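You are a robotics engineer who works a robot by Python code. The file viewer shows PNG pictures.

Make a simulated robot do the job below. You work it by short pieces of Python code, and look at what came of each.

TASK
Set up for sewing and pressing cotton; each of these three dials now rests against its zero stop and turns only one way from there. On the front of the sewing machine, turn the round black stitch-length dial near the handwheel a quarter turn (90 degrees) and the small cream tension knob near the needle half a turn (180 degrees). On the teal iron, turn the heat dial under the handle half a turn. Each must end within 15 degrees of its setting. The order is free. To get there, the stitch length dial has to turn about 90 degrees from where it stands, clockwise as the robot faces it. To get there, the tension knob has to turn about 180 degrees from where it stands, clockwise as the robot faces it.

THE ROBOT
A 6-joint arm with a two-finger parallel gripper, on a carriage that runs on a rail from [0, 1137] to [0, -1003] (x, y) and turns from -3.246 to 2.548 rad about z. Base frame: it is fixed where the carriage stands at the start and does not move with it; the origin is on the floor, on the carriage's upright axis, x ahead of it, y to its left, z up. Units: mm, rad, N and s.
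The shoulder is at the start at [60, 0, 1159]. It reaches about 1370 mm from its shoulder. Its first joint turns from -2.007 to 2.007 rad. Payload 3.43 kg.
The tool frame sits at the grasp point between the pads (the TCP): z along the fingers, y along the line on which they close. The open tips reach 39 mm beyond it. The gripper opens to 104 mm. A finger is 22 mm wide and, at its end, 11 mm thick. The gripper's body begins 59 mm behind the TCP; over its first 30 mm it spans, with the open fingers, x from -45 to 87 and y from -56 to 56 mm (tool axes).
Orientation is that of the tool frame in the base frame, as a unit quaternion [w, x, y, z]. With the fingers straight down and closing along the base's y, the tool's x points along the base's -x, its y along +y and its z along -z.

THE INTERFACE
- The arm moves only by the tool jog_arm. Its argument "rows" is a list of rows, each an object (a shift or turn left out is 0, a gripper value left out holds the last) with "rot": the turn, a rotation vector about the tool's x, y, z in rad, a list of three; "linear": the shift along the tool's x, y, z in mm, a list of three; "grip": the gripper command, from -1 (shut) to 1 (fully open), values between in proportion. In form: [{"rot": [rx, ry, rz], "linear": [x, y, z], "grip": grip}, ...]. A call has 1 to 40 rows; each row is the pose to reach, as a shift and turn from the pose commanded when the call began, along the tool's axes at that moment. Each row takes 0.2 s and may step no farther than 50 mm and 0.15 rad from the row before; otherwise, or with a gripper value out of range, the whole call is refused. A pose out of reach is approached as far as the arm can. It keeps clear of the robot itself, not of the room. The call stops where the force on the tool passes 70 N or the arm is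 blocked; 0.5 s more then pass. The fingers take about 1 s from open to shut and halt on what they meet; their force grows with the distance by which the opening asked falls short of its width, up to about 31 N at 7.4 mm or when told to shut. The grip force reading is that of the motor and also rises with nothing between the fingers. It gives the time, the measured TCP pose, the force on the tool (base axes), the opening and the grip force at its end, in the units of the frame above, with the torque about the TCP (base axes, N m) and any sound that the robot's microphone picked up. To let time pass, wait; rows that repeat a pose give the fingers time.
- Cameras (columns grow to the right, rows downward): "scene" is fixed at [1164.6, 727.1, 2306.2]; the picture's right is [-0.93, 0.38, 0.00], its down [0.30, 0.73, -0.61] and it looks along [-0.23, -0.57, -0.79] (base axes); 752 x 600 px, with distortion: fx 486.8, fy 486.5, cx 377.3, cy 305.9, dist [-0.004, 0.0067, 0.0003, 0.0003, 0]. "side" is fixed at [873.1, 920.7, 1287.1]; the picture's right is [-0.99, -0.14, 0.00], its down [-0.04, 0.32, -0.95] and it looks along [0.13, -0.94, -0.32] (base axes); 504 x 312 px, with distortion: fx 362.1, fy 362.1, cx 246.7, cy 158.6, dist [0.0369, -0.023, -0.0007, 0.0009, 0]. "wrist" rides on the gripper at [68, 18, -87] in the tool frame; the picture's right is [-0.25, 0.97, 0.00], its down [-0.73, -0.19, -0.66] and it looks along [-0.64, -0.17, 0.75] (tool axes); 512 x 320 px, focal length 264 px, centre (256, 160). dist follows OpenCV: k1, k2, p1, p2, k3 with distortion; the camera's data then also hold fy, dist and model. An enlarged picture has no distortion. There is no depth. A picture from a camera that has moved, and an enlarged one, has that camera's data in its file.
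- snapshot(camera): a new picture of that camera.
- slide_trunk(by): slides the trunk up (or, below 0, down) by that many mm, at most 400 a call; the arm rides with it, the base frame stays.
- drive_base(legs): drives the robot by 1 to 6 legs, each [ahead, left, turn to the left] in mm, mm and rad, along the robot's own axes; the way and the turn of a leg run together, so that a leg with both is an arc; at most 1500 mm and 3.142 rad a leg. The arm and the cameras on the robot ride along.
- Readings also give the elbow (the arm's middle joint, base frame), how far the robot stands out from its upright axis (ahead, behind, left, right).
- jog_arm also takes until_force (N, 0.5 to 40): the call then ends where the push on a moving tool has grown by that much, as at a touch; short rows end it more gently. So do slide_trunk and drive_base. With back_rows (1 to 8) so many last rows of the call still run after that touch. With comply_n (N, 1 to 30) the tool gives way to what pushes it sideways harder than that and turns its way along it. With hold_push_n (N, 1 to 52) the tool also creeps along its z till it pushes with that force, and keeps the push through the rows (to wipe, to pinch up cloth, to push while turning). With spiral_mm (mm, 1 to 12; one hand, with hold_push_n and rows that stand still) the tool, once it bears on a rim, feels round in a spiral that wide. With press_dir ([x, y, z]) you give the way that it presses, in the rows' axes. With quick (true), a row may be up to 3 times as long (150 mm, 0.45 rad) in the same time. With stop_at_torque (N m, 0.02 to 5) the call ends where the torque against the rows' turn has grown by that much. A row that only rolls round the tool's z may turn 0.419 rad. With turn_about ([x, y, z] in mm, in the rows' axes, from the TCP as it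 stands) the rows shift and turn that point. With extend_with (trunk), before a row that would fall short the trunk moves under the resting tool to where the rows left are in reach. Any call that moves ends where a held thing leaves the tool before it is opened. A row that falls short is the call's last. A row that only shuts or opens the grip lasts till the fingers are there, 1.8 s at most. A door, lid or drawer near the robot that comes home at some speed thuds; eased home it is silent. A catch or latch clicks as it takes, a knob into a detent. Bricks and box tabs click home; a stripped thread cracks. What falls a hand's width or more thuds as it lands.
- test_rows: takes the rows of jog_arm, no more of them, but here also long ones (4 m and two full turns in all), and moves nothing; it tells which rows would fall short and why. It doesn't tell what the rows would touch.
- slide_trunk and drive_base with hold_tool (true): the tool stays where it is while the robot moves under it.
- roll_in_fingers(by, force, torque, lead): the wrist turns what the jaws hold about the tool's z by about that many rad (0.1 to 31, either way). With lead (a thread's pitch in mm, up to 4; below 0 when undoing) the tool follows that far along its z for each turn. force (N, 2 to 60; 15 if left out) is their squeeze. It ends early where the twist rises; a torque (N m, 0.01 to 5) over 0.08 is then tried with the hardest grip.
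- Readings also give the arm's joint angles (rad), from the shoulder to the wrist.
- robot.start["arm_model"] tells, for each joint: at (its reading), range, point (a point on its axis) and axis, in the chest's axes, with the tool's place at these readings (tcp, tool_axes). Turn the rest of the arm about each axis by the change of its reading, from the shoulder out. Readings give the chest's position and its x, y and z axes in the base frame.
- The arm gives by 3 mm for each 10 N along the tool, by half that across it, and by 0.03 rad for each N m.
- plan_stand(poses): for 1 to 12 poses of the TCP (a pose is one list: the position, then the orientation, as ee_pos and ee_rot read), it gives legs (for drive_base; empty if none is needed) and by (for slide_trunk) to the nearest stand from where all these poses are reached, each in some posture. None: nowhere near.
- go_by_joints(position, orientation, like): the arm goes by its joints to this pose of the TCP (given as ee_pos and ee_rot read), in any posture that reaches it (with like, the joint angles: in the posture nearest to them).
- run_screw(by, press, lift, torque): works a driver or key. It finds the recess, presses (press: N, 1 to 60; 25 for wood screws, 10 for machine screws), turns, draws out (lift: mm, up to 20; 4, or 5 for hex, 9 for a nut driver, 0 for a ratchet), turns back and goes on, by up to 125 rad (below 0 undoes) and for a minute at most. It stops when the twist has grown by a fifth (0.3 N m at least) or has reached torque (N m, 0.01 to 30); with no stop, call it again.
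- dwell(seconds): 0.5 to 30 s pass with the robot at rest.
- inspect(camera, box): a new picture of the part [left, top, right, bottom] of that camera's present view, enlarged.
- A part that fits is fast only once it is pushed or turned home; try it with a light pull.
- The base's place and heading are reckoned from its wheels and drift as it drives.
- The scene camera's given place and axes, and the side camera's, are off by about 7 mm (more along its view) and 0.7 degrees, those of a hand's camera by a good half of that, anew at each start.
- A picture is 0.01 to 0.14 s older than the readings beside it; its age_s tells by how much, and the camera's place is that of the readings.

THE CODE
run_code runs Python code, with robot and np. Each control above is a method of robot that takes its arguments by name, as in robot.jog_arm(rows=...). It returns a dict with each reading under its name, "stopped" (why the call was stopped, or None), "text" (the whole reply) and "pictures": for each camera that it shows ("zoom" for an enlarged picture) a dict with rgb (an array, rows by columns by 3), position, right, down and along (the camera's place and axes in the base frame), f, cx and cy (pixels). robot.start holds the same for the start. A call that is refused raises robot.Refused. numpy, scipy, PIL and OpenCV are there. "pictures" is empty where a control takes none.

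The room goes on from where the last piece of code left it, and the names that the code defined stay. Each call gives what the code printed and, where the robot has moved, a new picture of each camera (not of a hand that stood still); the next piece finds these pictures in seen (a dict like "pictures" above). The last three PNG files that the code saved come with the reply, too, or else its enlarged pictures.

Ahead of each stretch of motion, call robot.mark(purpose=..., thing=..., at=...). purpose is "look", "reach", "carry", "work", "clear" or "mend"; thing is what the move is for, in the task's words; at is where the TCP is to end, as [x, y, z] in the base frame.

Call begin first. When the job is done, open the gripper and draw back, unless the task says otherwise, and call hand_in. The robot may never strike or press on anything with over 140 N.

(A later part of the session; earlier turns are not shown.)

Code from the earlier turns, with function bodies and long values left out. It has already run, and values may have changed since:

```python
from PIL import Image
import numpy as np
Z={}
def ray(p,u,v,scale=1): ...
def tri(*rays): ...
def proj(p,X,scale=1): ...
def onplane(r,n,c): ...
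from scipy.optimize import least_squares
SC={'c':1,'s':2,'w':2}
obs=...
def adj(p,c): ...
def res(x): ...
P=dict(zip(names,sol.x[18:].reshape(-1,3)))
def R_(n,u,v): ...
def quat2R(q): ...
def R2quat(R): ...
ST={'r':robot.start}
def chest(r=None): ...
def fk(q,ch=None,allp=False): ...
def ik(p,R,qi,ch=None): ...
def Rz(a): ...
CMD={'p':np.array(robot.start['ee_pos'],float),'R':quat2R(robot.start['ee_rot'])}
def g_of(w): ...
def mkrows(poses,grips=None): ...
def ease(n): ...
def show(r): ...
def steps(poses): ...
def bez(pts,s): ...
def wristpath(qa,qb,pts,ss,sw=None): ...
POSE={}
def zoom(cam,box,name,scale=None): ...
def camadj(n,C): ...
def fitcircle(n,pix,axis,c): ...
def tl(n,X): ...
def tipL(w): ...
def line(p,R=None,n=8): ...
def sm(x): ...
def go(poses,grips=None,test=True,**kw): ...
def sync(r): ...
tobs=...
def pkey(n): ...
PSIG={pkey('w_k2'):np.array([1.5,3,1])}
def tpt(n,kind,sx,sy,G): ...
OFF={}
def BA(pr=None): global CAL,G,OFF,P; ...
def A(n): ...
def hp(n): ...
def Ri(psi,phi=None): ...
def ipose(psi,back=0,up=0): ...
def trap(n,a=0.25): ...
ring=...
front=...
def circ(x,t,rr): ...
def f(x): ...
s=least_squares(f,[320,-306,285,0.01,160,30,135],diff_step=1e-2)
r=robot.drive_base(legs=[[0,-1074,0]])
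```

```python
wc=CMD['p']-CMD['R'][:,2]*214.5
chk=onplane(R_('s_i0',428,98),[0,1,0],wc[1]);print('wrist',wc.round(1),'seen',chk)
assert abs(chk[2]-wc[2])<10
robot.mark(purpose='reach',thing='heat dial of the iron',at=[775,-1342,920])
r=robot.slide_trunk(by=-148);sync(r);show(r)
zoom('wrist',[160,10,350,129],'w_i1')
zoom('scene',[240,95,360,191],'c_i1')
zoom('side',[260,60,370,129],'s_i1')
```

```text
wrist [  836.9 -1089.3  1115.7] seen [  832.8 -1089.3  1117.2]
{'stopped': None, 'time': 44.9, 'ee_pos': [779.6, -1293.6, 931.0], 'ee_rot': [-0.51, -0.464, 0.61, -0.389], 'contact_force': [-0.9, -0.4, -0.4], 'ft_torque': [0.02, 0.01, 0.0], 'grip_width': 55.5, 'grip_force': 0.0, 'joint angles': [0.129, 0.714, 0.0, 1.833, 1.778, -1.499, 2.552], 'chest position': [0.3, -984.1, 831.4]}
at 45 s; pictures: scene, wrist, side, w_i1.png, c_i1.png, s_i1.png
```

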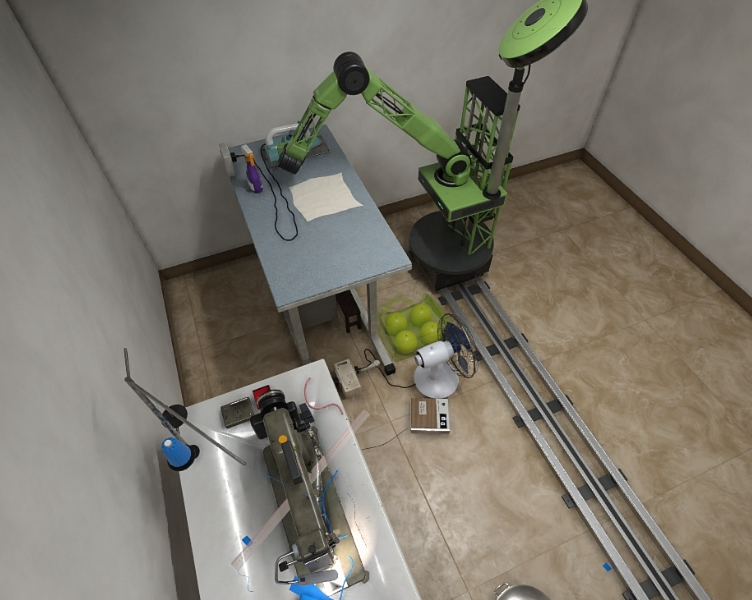

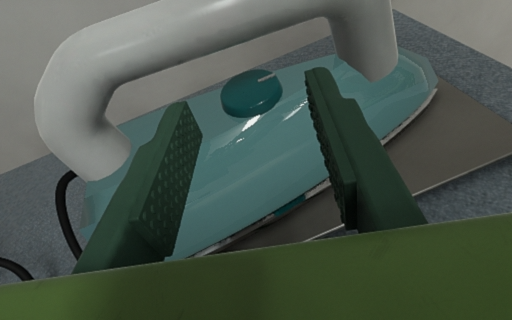

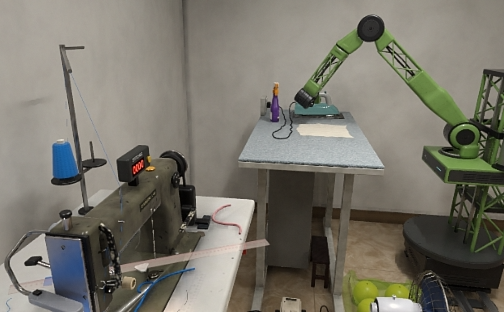

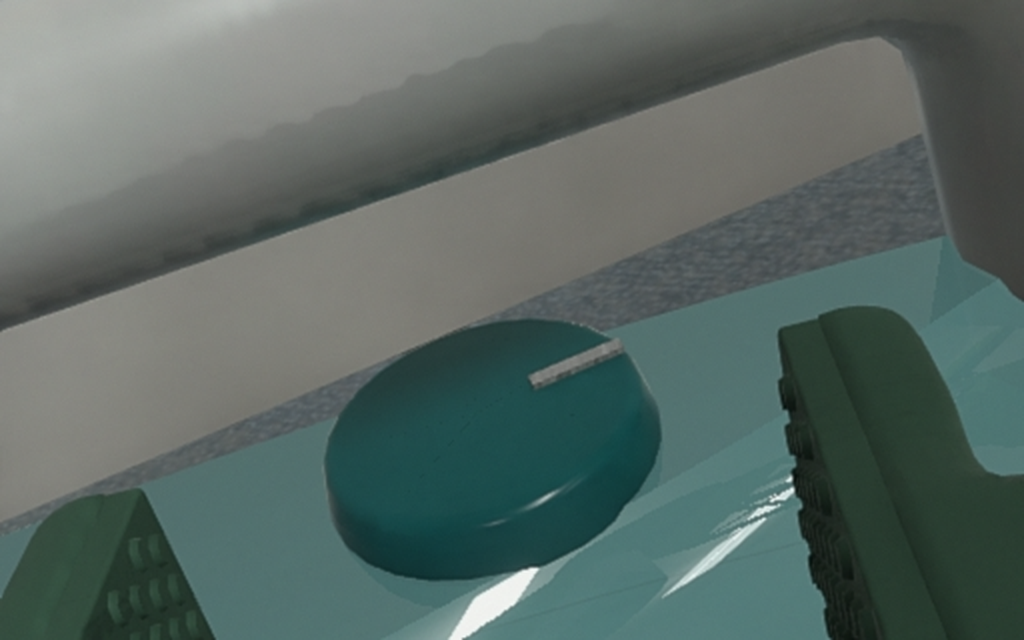

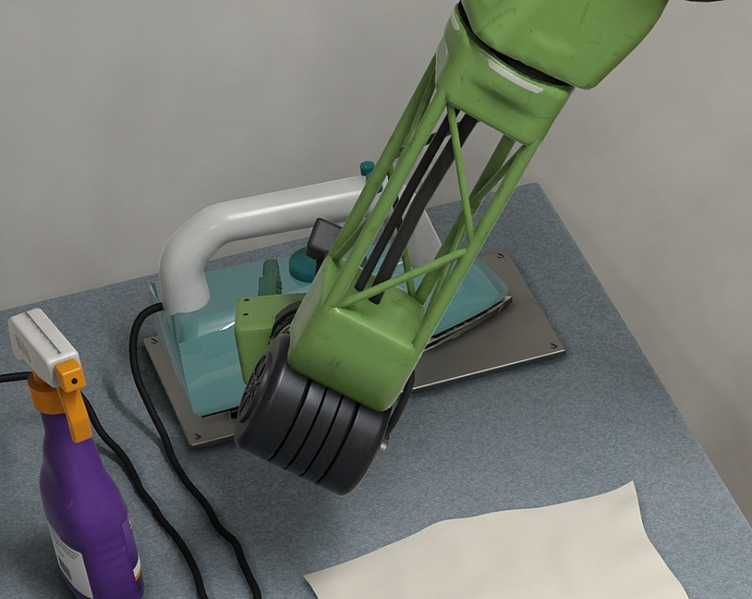

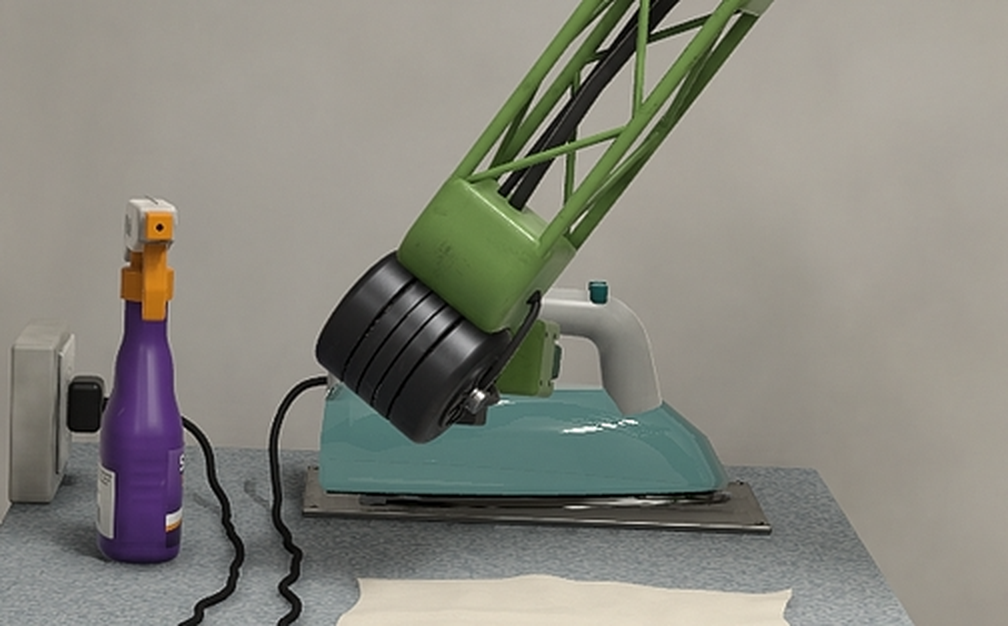

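```python
pm=np.array([780.2,-1293.25,930.5])
OFF[pkey('w_i1')]=pm-POSE['w_i1'][0];OFF[pkey('w_i0b')]=pm+[0,0,148]-POSE['w_i0b'][0]
mi=tri(R_('w_i0b',535,239),R_('w_i1',531,379));mo=tri(R_('w_i0b',649,191),R_('w_i1',620,342));print(mi,mo)
zt=(mi[0][2]+mo[0][2])/2
low1=[(337,535),(361,561),(397,575),(443,580),(490,576),(537,566),(582,541),(621,508)]
low0=[(325,472),(364,497),(411,513),(462,520),(520,514),(563,503),(606,480),(645,447)]
for dz in (3,6,8,10,12):
    print(dz,fitcircle('w_i1',low1+[(645,475),(661,432),(328,495)],2,zt-dz)[0],fitcircle('w_i0b',low0+[(699,320),(688,368),(690,255),(290,438)],2,zt-dz)[0])
for dz in (1,2,3):
    print('far rim',dz,fitcircle('w_i1',[(324,462),(335,420),(365,381),(410,349),(465,326),(520,318),(575,324),(615,343),(637,372)],2,zt-dz))
zoom('wrist',[205,55,300,130],'w_i1b')
zoom('wrist',[20,0,460,275],'w_i1c')
```

```text
(array([  757.3, -1367.1,   904.6]), [1.3, 1.3]) (array([  745.4, -1367.4,   904.4]), [1.3, 1.3])
3 [  767.3  -1359.55    20.63] [  763.99 -1363.6     21.07]
6 [  766.87 -1363.63    21.2 ] [  763.82 -1365.31    21.31]
8 [  766.57 -1366.37    21.61] [  763.65 -1366.45    21.45]
10 [  766.29 -1369.19    22.03] [  763.57 -1367.64    21.67]
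12 [  766.01 -1371.95    22.43] [  763.45 -1368.73    21.77]
far rim 1 (array([  766.45, -1366.37,    19.84]), array([-0. , -0.2,  0. ,  0.1,  0.3, -0.1, -0.3, -0.2,  0.3]))
far rim 2 (array([  766.28, -1367.88,    20.01]), array([-0. , -0.2, -0. ,  0.1,  0.3, -0.1, -0.4, -0.1,  0.3]))
far rim 3 (array([  766.11, -1369.39,    20.2 ]), array([-0. , -0.2,  0.1,  0.2,  0.3, -0.1, -0.3, -0.2,  0.3]))
at 45 s; pictures: w_i1b.png, w_i1c.png
```

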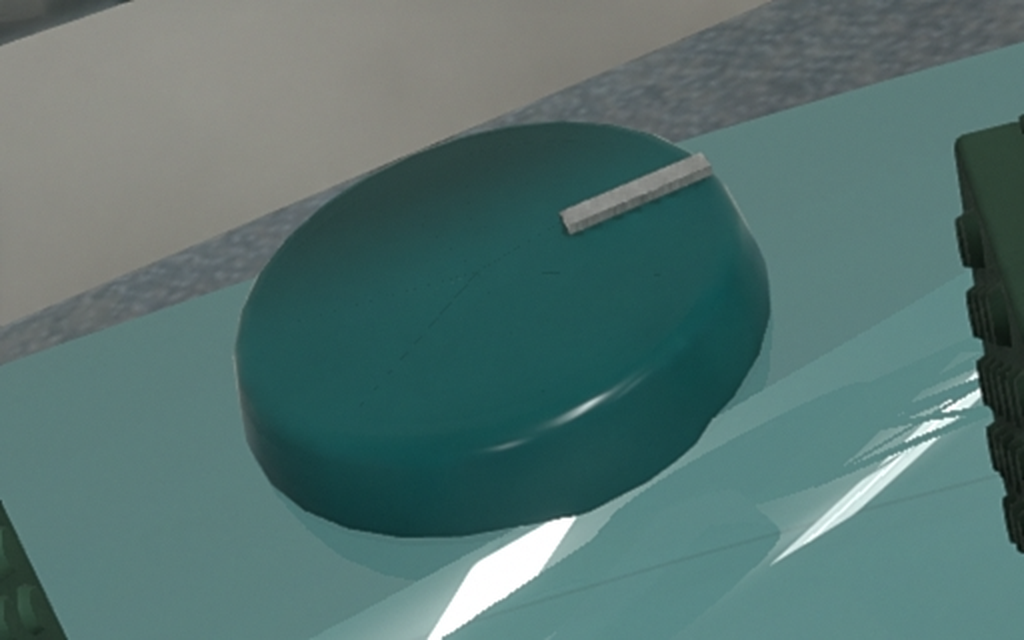

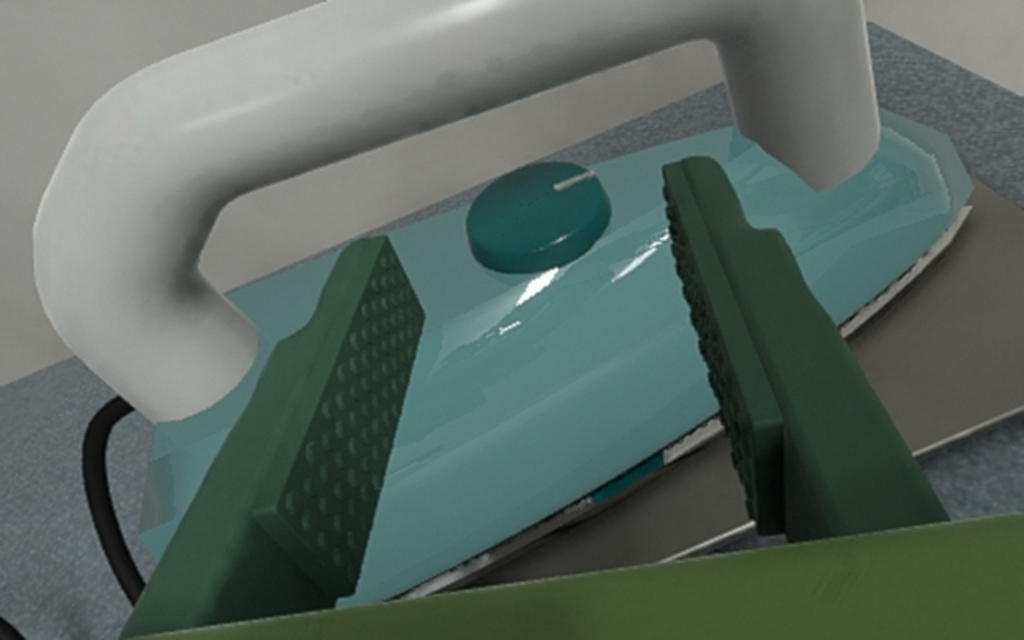

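```python
obs['mi']=[('w_i0b',535,239),('w_i1b',564,215)]
obs['mo']=[('w_i0b',649,191),('w_i1b',706,158)]
obs['knob']+=[('w_k3',518,481),('w_k4',518,481)]
obs['n1'].append(('w_d4',391,385));obs['n2'].append(('w_d4',481,459));obs['n3'].append(('w_d4',595,434));obs['n4'].append(('w_d4',629,331))
tobs+=[('w_i0',154,217,'pad',1,-1),('w_i0',225,366,'pad',-1,-1),('w_i0',659,91,'pad',1,1),('w_i1c',386,236,'pad',1,-1),('w_i1c',425,317,'pad',-1,-1),('w_i1c',663,166,'pad',1,1),
('c_k3',504,82,'sf',1,-1),('c_k3',593,44,'sb',1,-1),('c_k3',549,199,'sf',-1,-1),('c_k3',639,159,'sb',-1,-1),('s_k3',883,135,'sf',1,-1),('s_k3',822,249,'sf',-1,-1),('s_k3',979,265,'sb',-1,-1),
('s_k4',885,131,'sf',-1,1),('s_k4',824,244,'sf',1,1),('s_k4',981,260,'sb',1,1)]
PSIG[pkey('w_k3')]=PSIG[pkey('w_k4')]=PSIG[pkey('w_k2')]=np.array([1,1.5,.7])
BA(['n1','n4','knob','mi','mo','idial','tc'])
for n,a,b in [('s_iron',(429,310),(522,310)),('c_iron',(292,247),(372,240)),('c_idial',(313,238),(446,226))]:
    ra,rb=R_(n,*a),R_(n,*b);d=np.linalg.norm(P['idial']-ra[0]);print(n,np.linalg.norm(ra[1]-rb[1])*d)
zt=P['mi'][2]
for dz in (6,8,10):
    print(dz,fitcircle('w_i1',low1+[(645,475),(661,432),(328,495)],2,zt-dz)[0],fitcircle('w_i0b',low0+[(699,320),(688,368),(690,255),(290,438)],2,zt-dz)[0])
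```

```text
[[-14.3054   0.7643   4.5324   0.0116  -0.0235  -0.0084]
 [ -4.3593   0.1648  -2.4151  -0.0092  -0.0051   0.0023]
 [ -4.5295   2.6206   5.2675   0.0054  -0.017   -0.0015]] [  10.9513    0.9125   40.5073   15.178    54.0379  -77.5588 -102.2754    0.1498] [(('n1', 'w_d2', 'v'), -3.5), (('n1', 'w_d3', 'u'), 5.9), (('n1', 'w_d3', 'v'), -3.8), (('n1', 'w_d4', 'u'), 49.9), (('n1', 'w_d4', 'v'), 42.7), (('n2', 'w_dial', 'u'), -7.2), (('n2', 'w_dial', 'v'), -6.3), (('n2', 's_dial', 'u'), 13.1), (('n2', 'w_d3', 'u'), 3.3), (('n2', 'w_d4', 'u'), 42.6), (('n3', 'w_d3', 'u'), 2.4), (('n3', 'w_d3', 'v'), 3.0), (('n3', 'w_d4', 'u'), -2.4), (('n3', 'w_d4', 'v'), -38.8), (('n4', 'w_dial', 'u'), 3.1), (('n4', 's_dial', 'v'), -2.0), (('n4', 'w_d2', 'u'), -3.1), (('n4', 'w_d2', 'v'), 9.7), (('n4', 'w_d3', 'v'), 13.0), (('n4', 'w_d4', 'u'), -57.8), (('n4', 'w_d4', 'v'), -4.6), (('pad', 'w_d4', 1, -1, 'u'), 2.1), (('pad', 'w_d4', 1, 1, 'u'), 2.5), (('pad', 's_d3', -1, -1, 'u'), -2.6), (('pad', 'w_i0', 1, 1, 'u'), -2.9), (('pad', 'w_i0', 1, 1, 'v'), 3.0), (('pad', 'w_i1c', 1, -1, 'v'), -2.5)]
[779.6, -1293.6, 931.0] [-0.5  0.1 -0. ]
[780.8, -1292.9, 1077.9] [ 0.4 -0.1  0. ]
[968.2, 193.9, 1139.1] [-1.8  0.3 -0.1]
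[1059.8, 305.3, 887.4] [ 1.2 -1.5 -0.7]
[1095.7, 91.1, 938.4] [-0.7 -0.9  1.6]
[1098.6, 400.1, 858.3] [ 0.2  0.  -0.4]
[1134.2, 398.3, 861.7] [ 2.6 -1.2 -0.8]
[1134.5, 400.0, 862.1] [1.2 0.6 0.9]
[1144.2, 91.6, 939.9] [ 0.5  2.5 -2.3]
[1144.4, 92.0, 939.5] [-0.7 -1.8  1.8]
n1 [1167.1   90.2  952.2]
n4 [1165.4   93.1  931.1]
knob [1151.9  399.1  861.4]
mi [  758.2 -1362.2   909.8]
mo [  746.8 -1362.4   909.4]
idial [  764.2 -1361.4   911.3]
tc [  533.7 -1525.1   820.1]
s_iron 40.794075357483635
c_iron 41.27652153535759
c_idial 41.542697791190356
6 [  766.03 -1359.22    20.25] [  765.85 -1360.68    20.8 ]
8 [  765.78 -1361.85    20.62] [  765.79 -1361.81    21.  ]
10 [  765.53 -1364.58    21.06] [  765.7  -1362.96    21.18]
at 45 s; pictures: none, as the robot has not moved
```

```python
for k,q in [('n1',(285,296)),('n2',(277,263)),('n3',(261,283)),('n4',(256,332))]:
    obs[k+'b']=[obs[k].pop(),('s_d5',*q)]
BA(['n1','n4','knob','mi','mo','idial','tc'])
zt=P['mi'][2]
for dz in (6,8,10):
    print(dz,fitcircle('w_i1',low1+[(645,475),(661,432),(328,495)],2,zt-dz)[0],fitcircle('w_i0b',low0+[(699,320),(688,368),(690,255),(290,438)],2,zt-dz)[0])
for n in ('w_i0b','w_i1'): print(Z[n]['position'],Z[n]['right'],Z[n]['along'])
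```

```text
[[-4.5763  1.2991 -2.4729  0.0101 -0.014  -0.0064]
 [-2.221  -2.6025  3.3965 -0.005   0.0091  0.004 ]
 [-7.8213  1.5499  1.1743 -0.0017  0.0045 -0.0023]] [  10.6022    0.7131   38.8413   15.0611   56.3438  -79.1905 -103.7484    0.1789] [(('knob', 'w_k3', 'u'), -5.8), (('pad', 'w_d4', 1, -1, 'u'), 2.2), (('pad', 'w_d4', 1, 1, 'u'), 2.5), (('pad', 'w_k1', -1, -1, 'v'), -2.0), (('pad', 'w_i0', 1, 1, 'u'), -3.0), (('pad', 'w_i1c', 1, -1, 'v'), -2.9), (('pad', 'w_i1c', -1, -1, 'v'), -2.5), (('pad', 'w_i1c', 1, 1, 'v'), -2.5)]
[779.6, -1293.6, 931.0] [-0.7  0.1 -0. ]
[780.8, -1292.9, 1077.9] [ 0.7 -0.1  0. ]
[968.2, 193.9, 1139.1] [-0.2  0.1  0.4]
[1059.8, 305.3, 887.4] [ 0.1 -0.4 -0.1]
[1095.7, 91.1, 938.4] [-0.3  0.5  0.7]
[1098.6, 400.1, 858.3] [ 0.1  0.2 -0.1]
[1134.2, 398.3, 861.7] [ 1.   0.6 -0.1]
[1134.5, 400.0, 862.1] [0.5 0.1 0.1]
[1144.2, 91.6, 939.9] [-0.1  0.2 -1.2]
[1144.4, 92.0, 939.5] [-0.1 -0.9 -0. ]
n1 [1164.3   92.4  952.1]
n4 [1164.3   92.3  928.6]
knob [1148.3  399.4  861.6]
mi [  757.7 -1364.8   907.1]
mo [  746.  -1364.9   906.8]
idial [  764.4 -1367.5   908.4]
tc [  532.6 -1532.1   819.5]
6 [  765.9  -1361.01    20.85] [  765.36 -1363.13    21.04]
8 [  765.66 -1363.72    21.21] [  765.23 -1364.28    21.22]
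10 [  765.37 -1366.49    21.62] [  765.13 -1365.43    21.37]
[  781.4 -1217.9  1161.7] [-0.9207  0.2987 -0.2511] [-0.0052 -0.6527 -0.7577]
[  783.1 -1218.2  1013. ] [-0.9209  0.299  -0.25  ] [-0.0063 -0.6528 -0.7575]
at 45 s; pictures: none, as the robot has not moved
```

```python
DC=np.array([765.7,-1364.0])
def ip(deg,z,c=None):
    c=DC if c is None else c
    a=np.radians(deg);return np.r_[c,z]+Rz(a)@[0,20.3,0],Ri(a)
pA,RA=ip(-31,921)
print(robot.test_rows(rows=mkrows([ip(a,917) for a in (-31,-15,0,15,29,33)]))['text'])
robot.mark(purpose='reach',thing='heat dial of the iron',at=ip(-31,917)[0].round(1).tolist())
r=go(line(pA,RA,8),until_force=3)
zoom('wrist',[175,70,335,170],'w_i2')
zoom('scene',[255,115,335,172],'c_i2')
zoom('side',[260,60,370,129],'s_i2')
```

```text
would fall short: row 1, 4, 5, 6 (row 1: the arm would meet the robot's body; short by 3.0 mm and 0.017 rad; the last pose is in reach with the trunk moved by 100.0 mm; with extend_with the robot looks for a place from which the rows are in reach)
Traceback (most recent call last):
  File "code42", line 9, in <module>
    r=go(line(pA,RA,8),until_force=3)
  File "code21", line 6, in go
    assert 'every row is in reach' in t,t
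           ^^^^^^^^^^^^^^^^^^^^^^^^^^^^
AssertionError: would fall short: row 8 (row 8: the arm would meet the robot's body; short by 3.0 mm and 0.017 rad; the last pose is in reach with the trunk moved by 100.0 mm; with extend_with the robot looks for a place from which the rows are in reach)
at 45 s; pictures: scene, wrist, side
```

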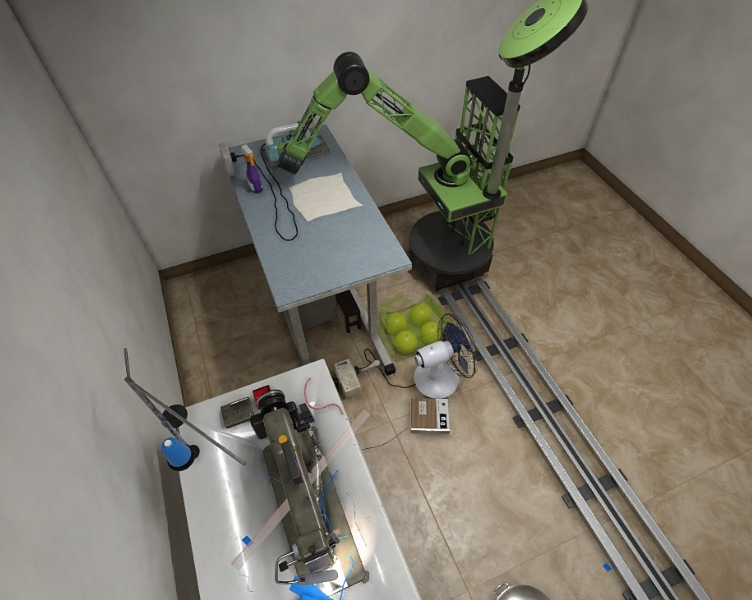

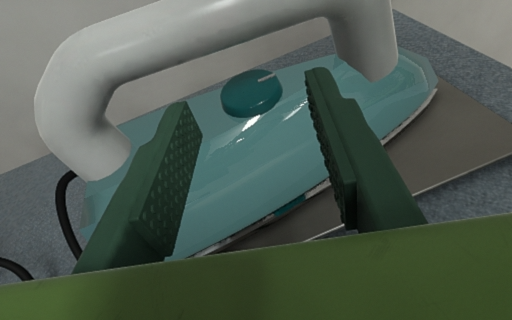

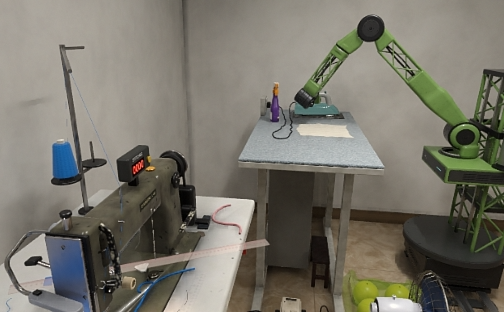

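```python
qn=np.array(ST['r']['joint angles'])
for t in (-0.25,-0.18,0.19,0.24):
    q=qn.copy();q[0]=t
    print(t,robot.test_rows(rows=mkrows([fk(qn+(q-qn)*s) for s in (.25,.5,.75,1)]))['text'][:130])
print(robot.plan_stand(poses=[list(p)+R2quat(R) for p,R in [ip(a,917) for a in (-31,-15,0,15,29,33)]])['text'])
cp,cR=chest()
for h in (0,-0.2):
    print(h,'now',ik(CMD['p'],CMD['R'],qn,(cp,Rz(h)@cR))[0].round(2))
    for a in (-31,0,29): print(h,a,ik(*ip(a,917),qn,(cp,Rz(h)@cR))[0].round(2))
```

```text
-0.25 would fall short: row 4 (row 4: the arm would meet the robot's body; short by 36.0 mm and 0.052 rad; the last pose is in reach wit
-0.18 every row is in reach
0.19 every row is in reach
0.24 would fall short: row 3, 4 (row 3: the arm would meet the robot's body; short by 8.0 mm and 0.017 rad; the last pose is in reach w
legs: []
by: 100.0
0 now [ 0.13  0.71  0.    1.83  1.78 -1.5   2.55]
0 -31 [ 0.21  0.79  0.    1.68  1.93 -1.63  2.51]
0 0 [ 0.2   0.67  0.    1.99  1.47 -1.32  2.66]
0 29 [ 0.28  0.6   0.    2.22  0.85 -1.17  2.9 ]
-0.2 now [-0.09  0.71  0.    1.83  1.79 -1.51  2.55]
-0.2 -31 [-0.01  0.79  0.    1.69  1.94 -1.64  2.51]
-0.2 0 [-0.02  0.67  0.    1.99  1.48 -1.33  2.66]
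-0.2 29 [ 0.06  0.6   0.    2.22  0.86 -1.18  2.89]
at 45 s; pictures: scene, wrist, side
```

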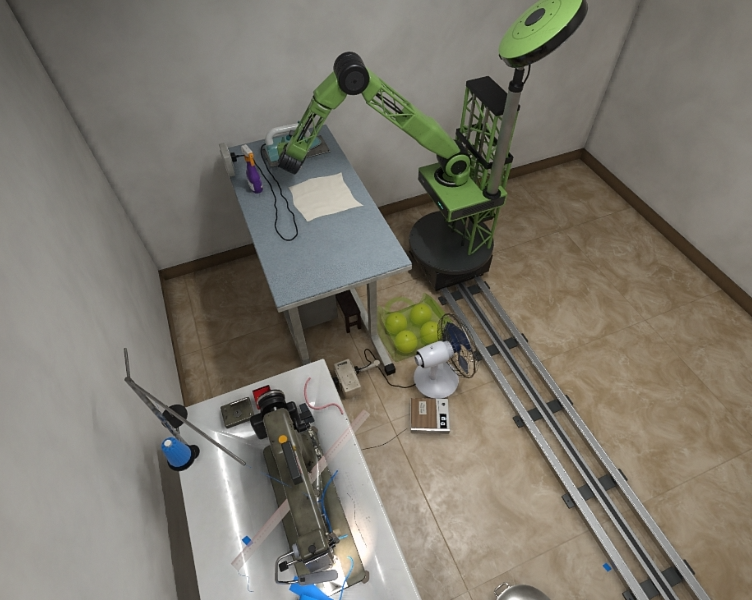

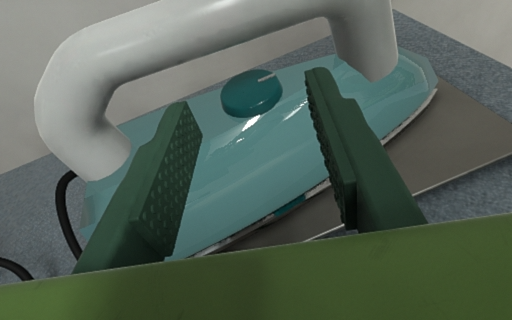

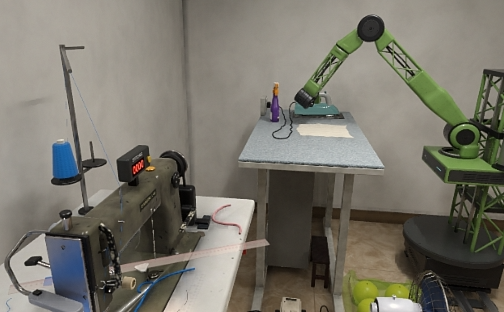

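```python
robot.mark(purpose='reach',thing='heat dial of the iron',at=ip(-31,917)[0].round(1).tolist())
r=robot.drive_base(legs=[[0,0,-0.17]],hold_tool=True);sync(r);print(r['text'])
zoom('wrist',[205,55,300,130],'w_i1d')
print(robot.test_rows(rows=mkrows([ip(a,917) for a in (-31,-15,0,15,29,33)]))['text'])
```

```text
time: 47.0
ee_pos: [780.8, -1293.6, 929.5]
ee_rot: [-0.513, -0.462, 0.61, -0.389]
contact_force: [-0.6, 0.8, -0.3]
ft_torque: [0.0, 0.03, -0.02]
grip_width: 55.5
grip_force: 0.1
joint angles: [-0.054, 0.714, 0.0, 1.833, 1.791, -1.51, 2.555]
elbow: [543.6, -1052.1, 1321.9]
trunk travel left (down, up): [-447.0, 543.0]
robot x, y, heading: [-0.4, -981.5, -0.178]
stands out: [906.0, 546.0, 2338.0, 269.0]
chest position: [0.2, -984.1, 831.3]
chest axes: [[0.9844, -0.1757, 0.0], [0.1757, 0.9844, 0.0], [0.0, 0.0, 1.0]]
every row is in reach
at 47 s; pictures: scene, wrist, side, w_i1d.png
```

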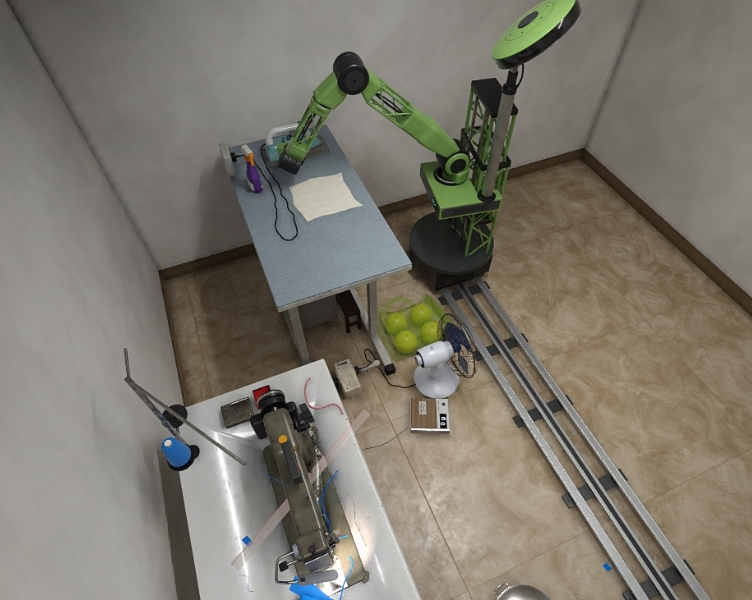

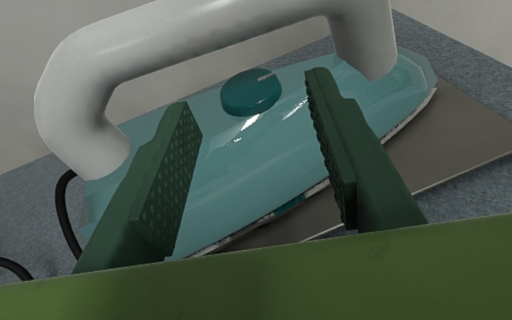

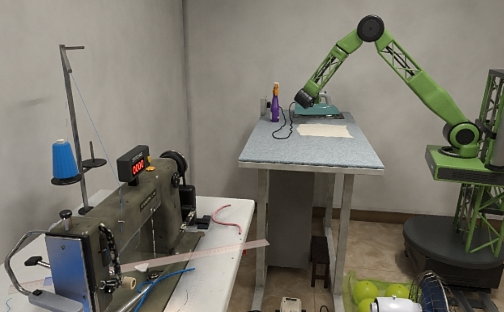

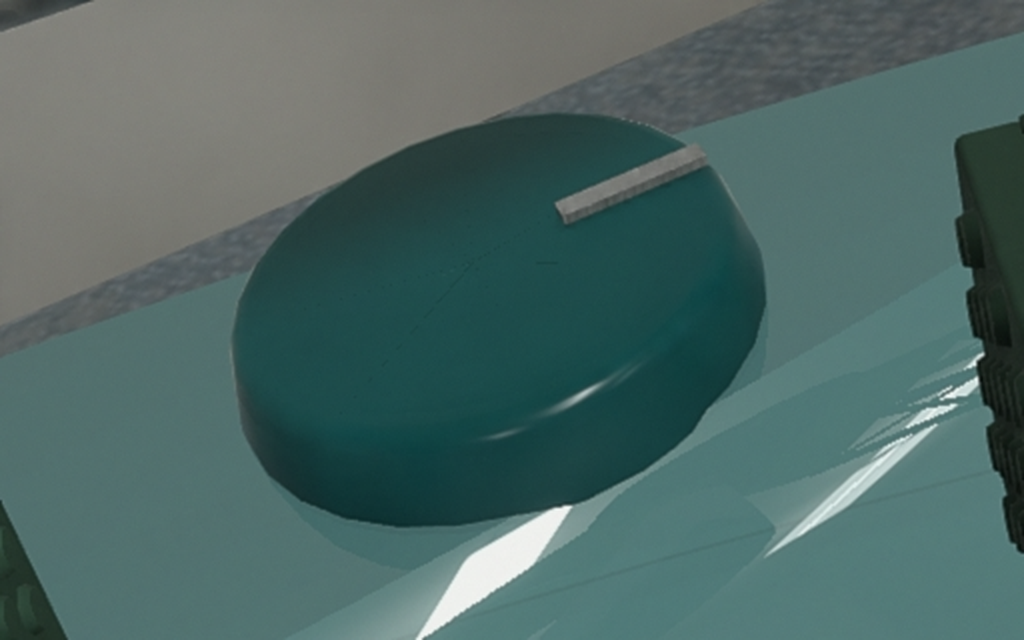

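```python
print(onplane(R_('w_i1d',559,205),[0,0,1],P['mi'][2]),P['mi'])
pA,RA=ip(-31,920.5)
r=go(line(pA,RA,8),until_force=3)
zoom('wrist',[175,70,335,170],'w_i2')
zoom('scene',[255,115,335,172],'c_i2')
zoom('side',[260,60,370,129],'s_i2')
```

```text
[  757.  -1368.    907.1] [  757.6501 -1364.7893   907.0573]
{'stopped': None, 'time': 50.3, 'ee_pos': [776.3, -1345.5, 921.8], 'ee_rot': [-0.558, -0.379, 0.667, -0.317], 'contact_force': [0.5, -0.4, 0.1], 'ft_torque': [-0.02, 0.01, -0.03], 'grip_width': 55.5, 'grip_force': 0.0, 'joint angles': [0.026, 0.78, 0.0, 1.689, 1.943, -1.632, 2.513], 'chest position': [0.2, -984.1, 831.3]}
err [0.1 1.1 1.3] [ 0.0026 -0.0015  0.0036]
at 50 s; pictures: scene, wrist, side, w_i2.png, c_i2.png, s_i2.png
```

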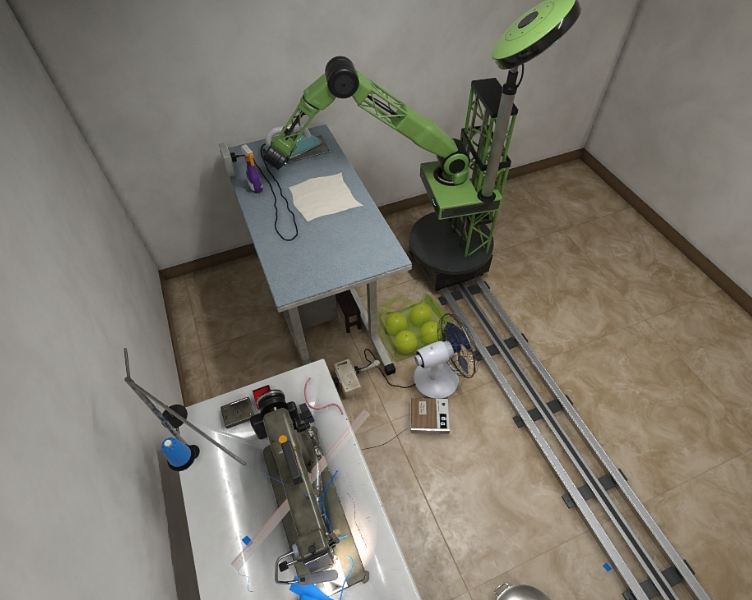

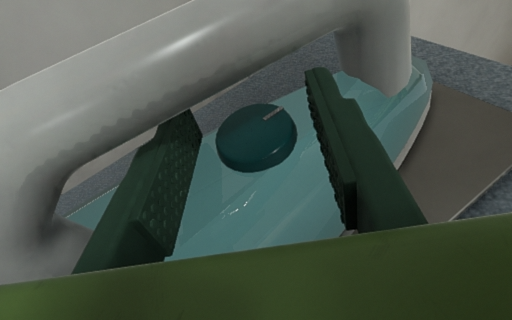

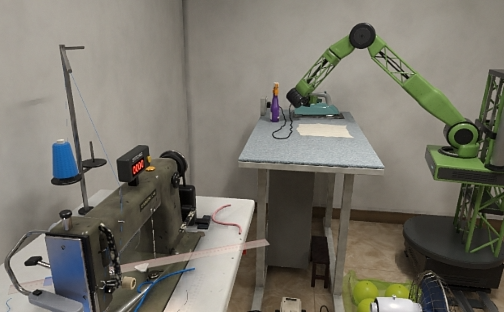

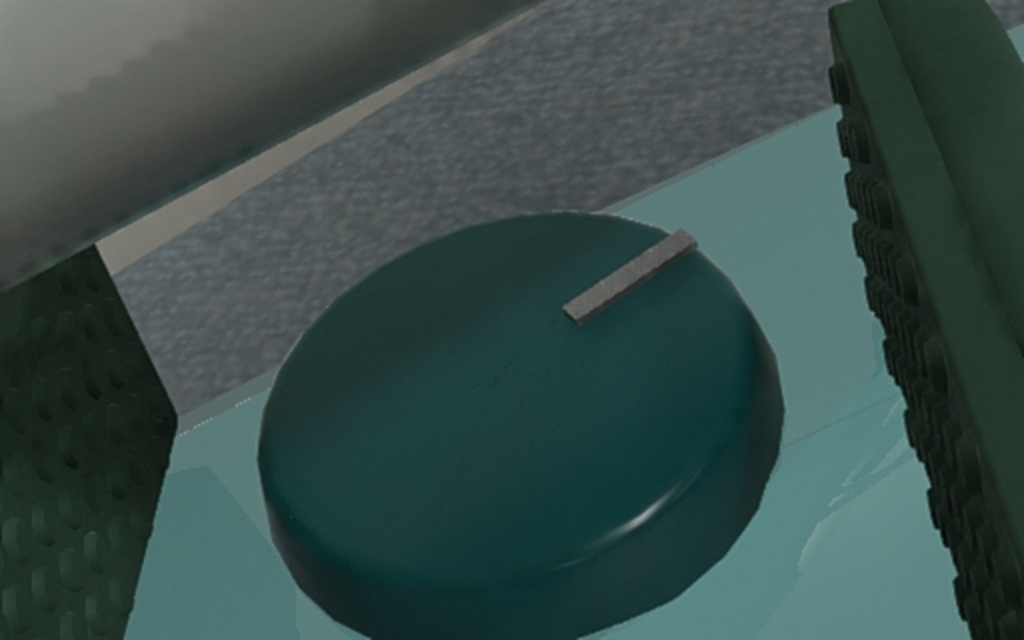

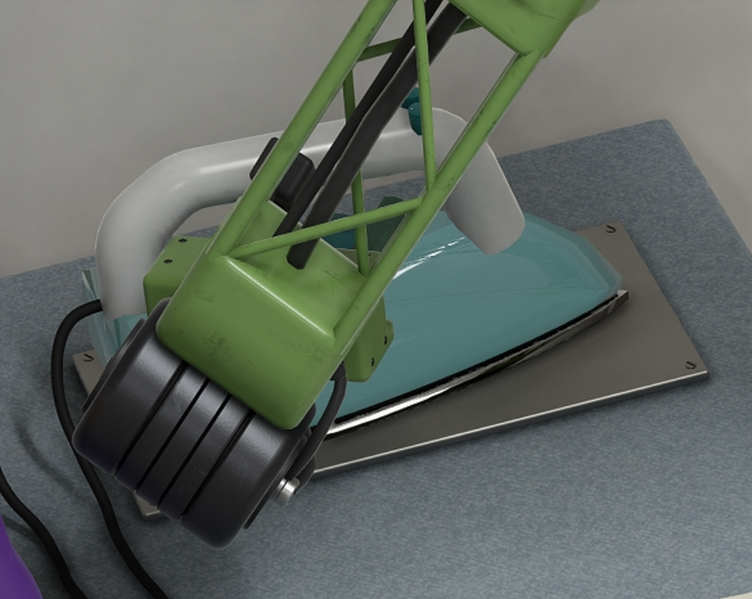

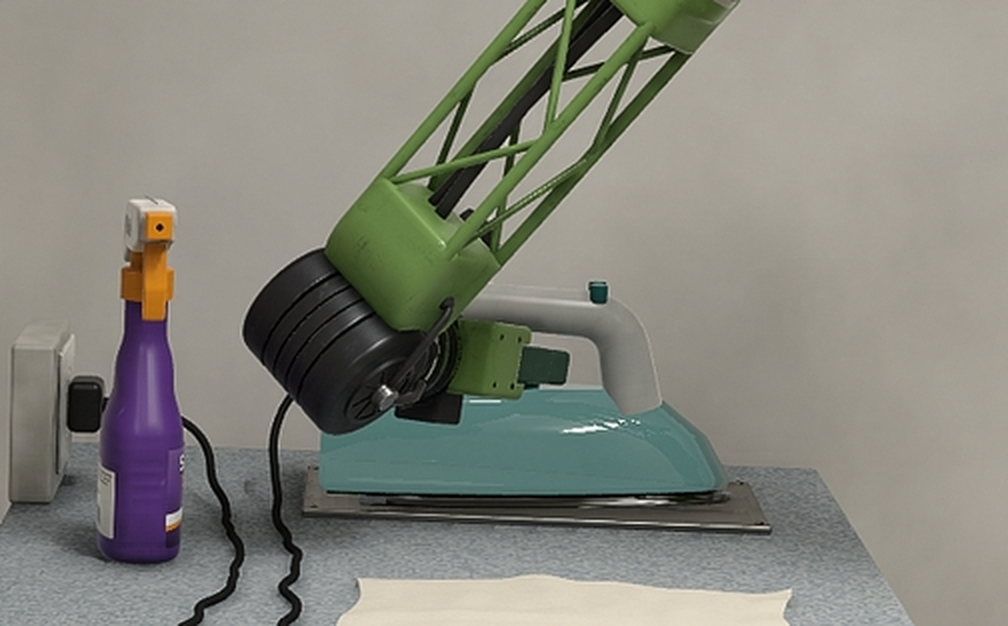

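```python
zoom('side',[285,80,350,125],'s_i2b')
zoom('wrist',[180,90,330,184],'w_i2b')
a=Image.open('s_iron.png').crop((400,250,620,350)).resize((1100,500),Image.BICUBIC);b=Image.open('s_i2b.png').crop((400,250,620,350)).resize((1100,500),Image.BICUBIC)
im=Image.new('RGB',(1100,1000));im.paste(a,(0,0));im.paste(b,(0,500));im.save('cmp.png')
print(tri(R_('w_i1d',559,205),R_('w_i2',568,311)),tri(R_('w_i1d',702,149),R_('w_i2',690,236)))
rim=[(258,458),(266,400),(295,345),(345,290),(420,243),(500,217),(575,211),(650,222),(720,268),(752,315)]
for z in (904,905,906,907): 
    c=fitcircle('w_i2',rim,2,z)[0];print(z,c,tl('w_i2',np.r_[c[:2],z]))
for z in (905,906,907): print(z,fitcircle('w_i1',[(324,462),(335,420),(365,381),(410,349),(465,326),(520,318),(575,324),(615,343),(637,372)],2,z)[0])
```

```text
(array([  758.5, -1363.2,   909.4]), [1.0, 1.0]) (array([  747. , -1362.9,   909.2]), [1.0, 1.0])
904 [  765.59 -1365.31    20.24] [-13.5  -0.9  25.3]
905 [  765.96 -1364.31    20.03] [-12.7  -0.7  24.1]
906 [  766.3  -1363.26    19.8 ] [-12.   -0.5  22.8]
907 [  766.65 -1362.29    19.56] [-11.1  -0.3  21.7]
905 [  765.33 -1365.12    19.63]
906 [  765.47 -1363.66    19.41]
907 [  765.63 -1362.12    19.25]
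at 50 s; pictures: s_i2b.png, w_i2b.png, cmp.png
```

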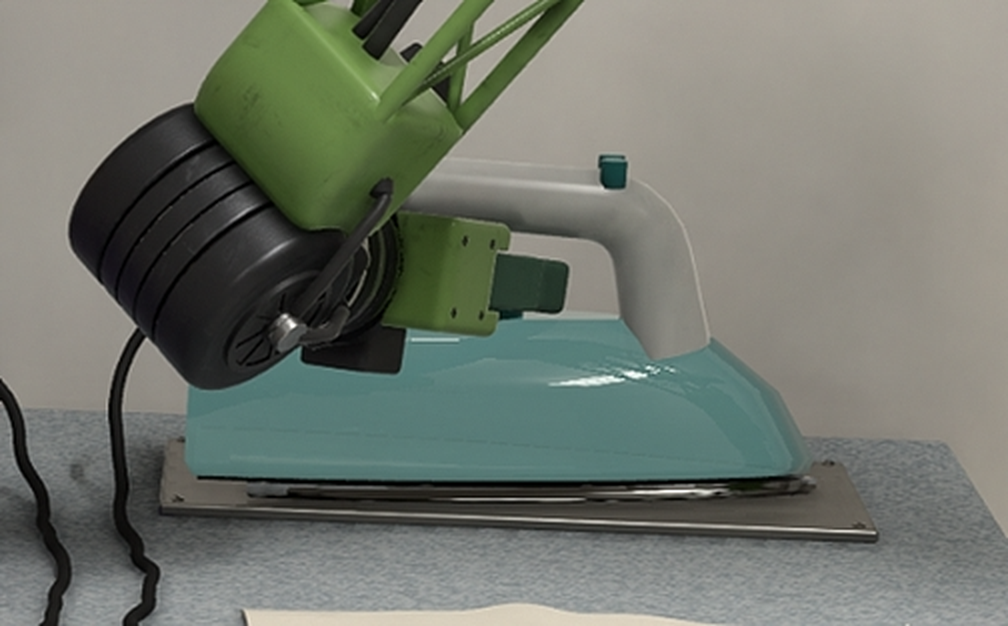

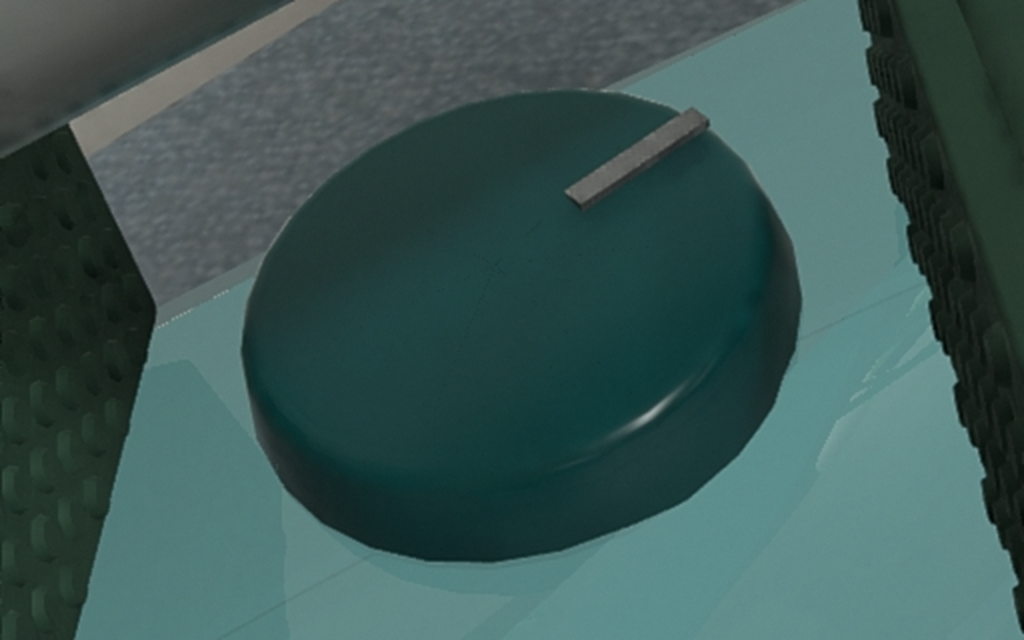

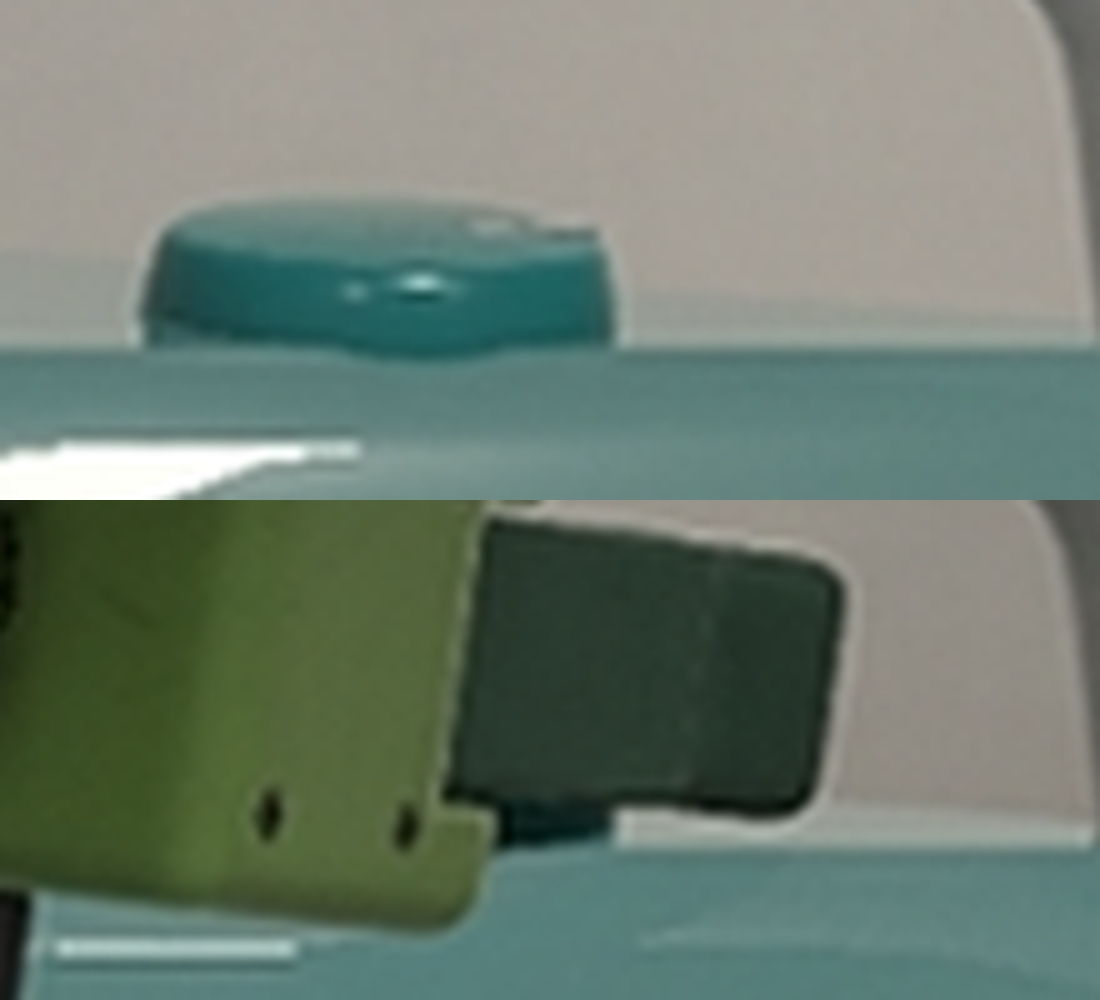

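```python
low2=[(285,490),(322,523),(368,548),(425,560),(490,562),(562,551),(628,528),(690,498),(738,457),(775,403),(796,350),(802,298),(793,250)]
for z in (898,899,900,901,902,903):
    c=fitcircle('w_i2b',low2,2,z)[0];print(z,c,tl('w_i2',np.r_[c[:2],z]))
for z in (907,908,909): print('rim',z,fitcircle('w_i2',rim,2,z)[0])
p,R,w=POSE['s_i2b']
for nm,l,q in [('sf+',[15,56.3,-79.2],(493,244)),('sb+',[15,56.3,-103.8],(465,241)),('sf-',[-15,56.3,-79.2],(481,315.5)),('sb-',[-15,56.3,-103.8],(454,313))]:
    X=p+R@np.array(l);print(nm,(onplane(R_('s_i2b',*q),[0,1,0],X[1])-X).round(1))
print('mark',onplane(R_('s_iron',508,296),[0,1,0],-1362),'L',onplane(R_('s_iron',428.6,314),[0,1,0],-1362),'R',onplane(R_('s_iron',522.6,316),[0,1,0],-1362),'front base',onplane(R_('s_iron',480,321),[0,1,0],-1341))
```

```text
898 [  765.93 -1364.39    21.47] [-19.6  -0.8  25.4]
899 [  766.27 -1363.46    21.26] [-18.8  -0.6  24.3]
900 [  766.58 -1362.5     21.04] [-18.   -0.4  23.1]
901 [  766.92 -1361.57    20.83] [-17.2  -0.2  22. ]
902 [  767.24 -1360.57    20.59] [-16.4   0.1  20.8]
903 [  767.58 -1359.64    20.37] [-15.6   0.3  19.7]
rim 907 [  766.65 -1362.29    19.56]
rim 908 [  767.03 -1361.2     19.37]
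rim 909 [  767.33 -1360.24    19.11]
sf+ [-1.6 -0.  -0.3]
sb+ [-1.3 -0.  -0.5]
sf- [-1.2  0.  -0.4]
sb- [-1.4  0.  -0.6]
mark [  751.4 -1362.    910.2] L [  785.6 -1362.    900.9] R [  744.3 -1362.    901.5] front base [  763.8 -1341.    902.2]
at 50 s; pictures: none, as the robot has not moved
```

```python
HD=18.8
DC=(pA-Rz(np.radians(-31))@[0,HD,0])[:2]
def ip(deg,z,c=None):
    c=DC if c is None else c
    a=np.radians(deg);return np.r_[c,z]+Rz(a)@[0,HD,0],Ri(a)
ZG=917.8
robot.mark(purpose='reach',thing='heat dial of the iron',at=ip(-31,ZG)[0].round(1).tolist())
r=go([ip(-31,919),ip(-31,ZG)],[50,50],until_force=2)
r=go([(CMD['p'],CMD['R'])],[33])
zoom('wrist',[180,80,330,174],'w_i3')
zoom('side',[285,80,350,125],'s_i3')
```

```text
{'stopped': None, 'time': 51.1, 'ee_pos': [775.0, -1346.0, 920.0], 'ee_rot': [-0.558, -0.379, 0.667, -0.317], 'contact_force': [0.4, -0.3, 0.3], 'ft_torque': [-0.01, 0.02, 0.02], 'grip_width': 49.8, 'grip_force': 0.0, 'joint angles': [0.026, 0.782, 0.0, 1.691, 1.943, -1.63, 2.515], 'chest position': [0.2, -984.1, 831.3]}
err [-1.2  0.6  2.2] [ 0.0026 -0.0015  0.0036]
{'stopped': None, 'time': 52.2, 'ee_pos': [775.0, -1346.1, 920.0], 'ee_rot': [-0.557, -0.379, 0.667, -0.318], 'contact_force': [0.2, 0.7, 0.3], 'ft_torque': [-0.07, 0.03, 0.02], 'grip_width': 40.3, 'grip_force': 30.6, 'joint angles': [0.026, 0.782, 0.0, 1.691, 1.943, -1.63, 2.515], 'chest position': [0.2, -984.1, 831.3]}
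err [-1.2  0.5  2.2] [ 0.002  -0.0036  0.0054]
at 52 s; pictures: scene, wrist, side, w_i3.png, s_i3.png
```

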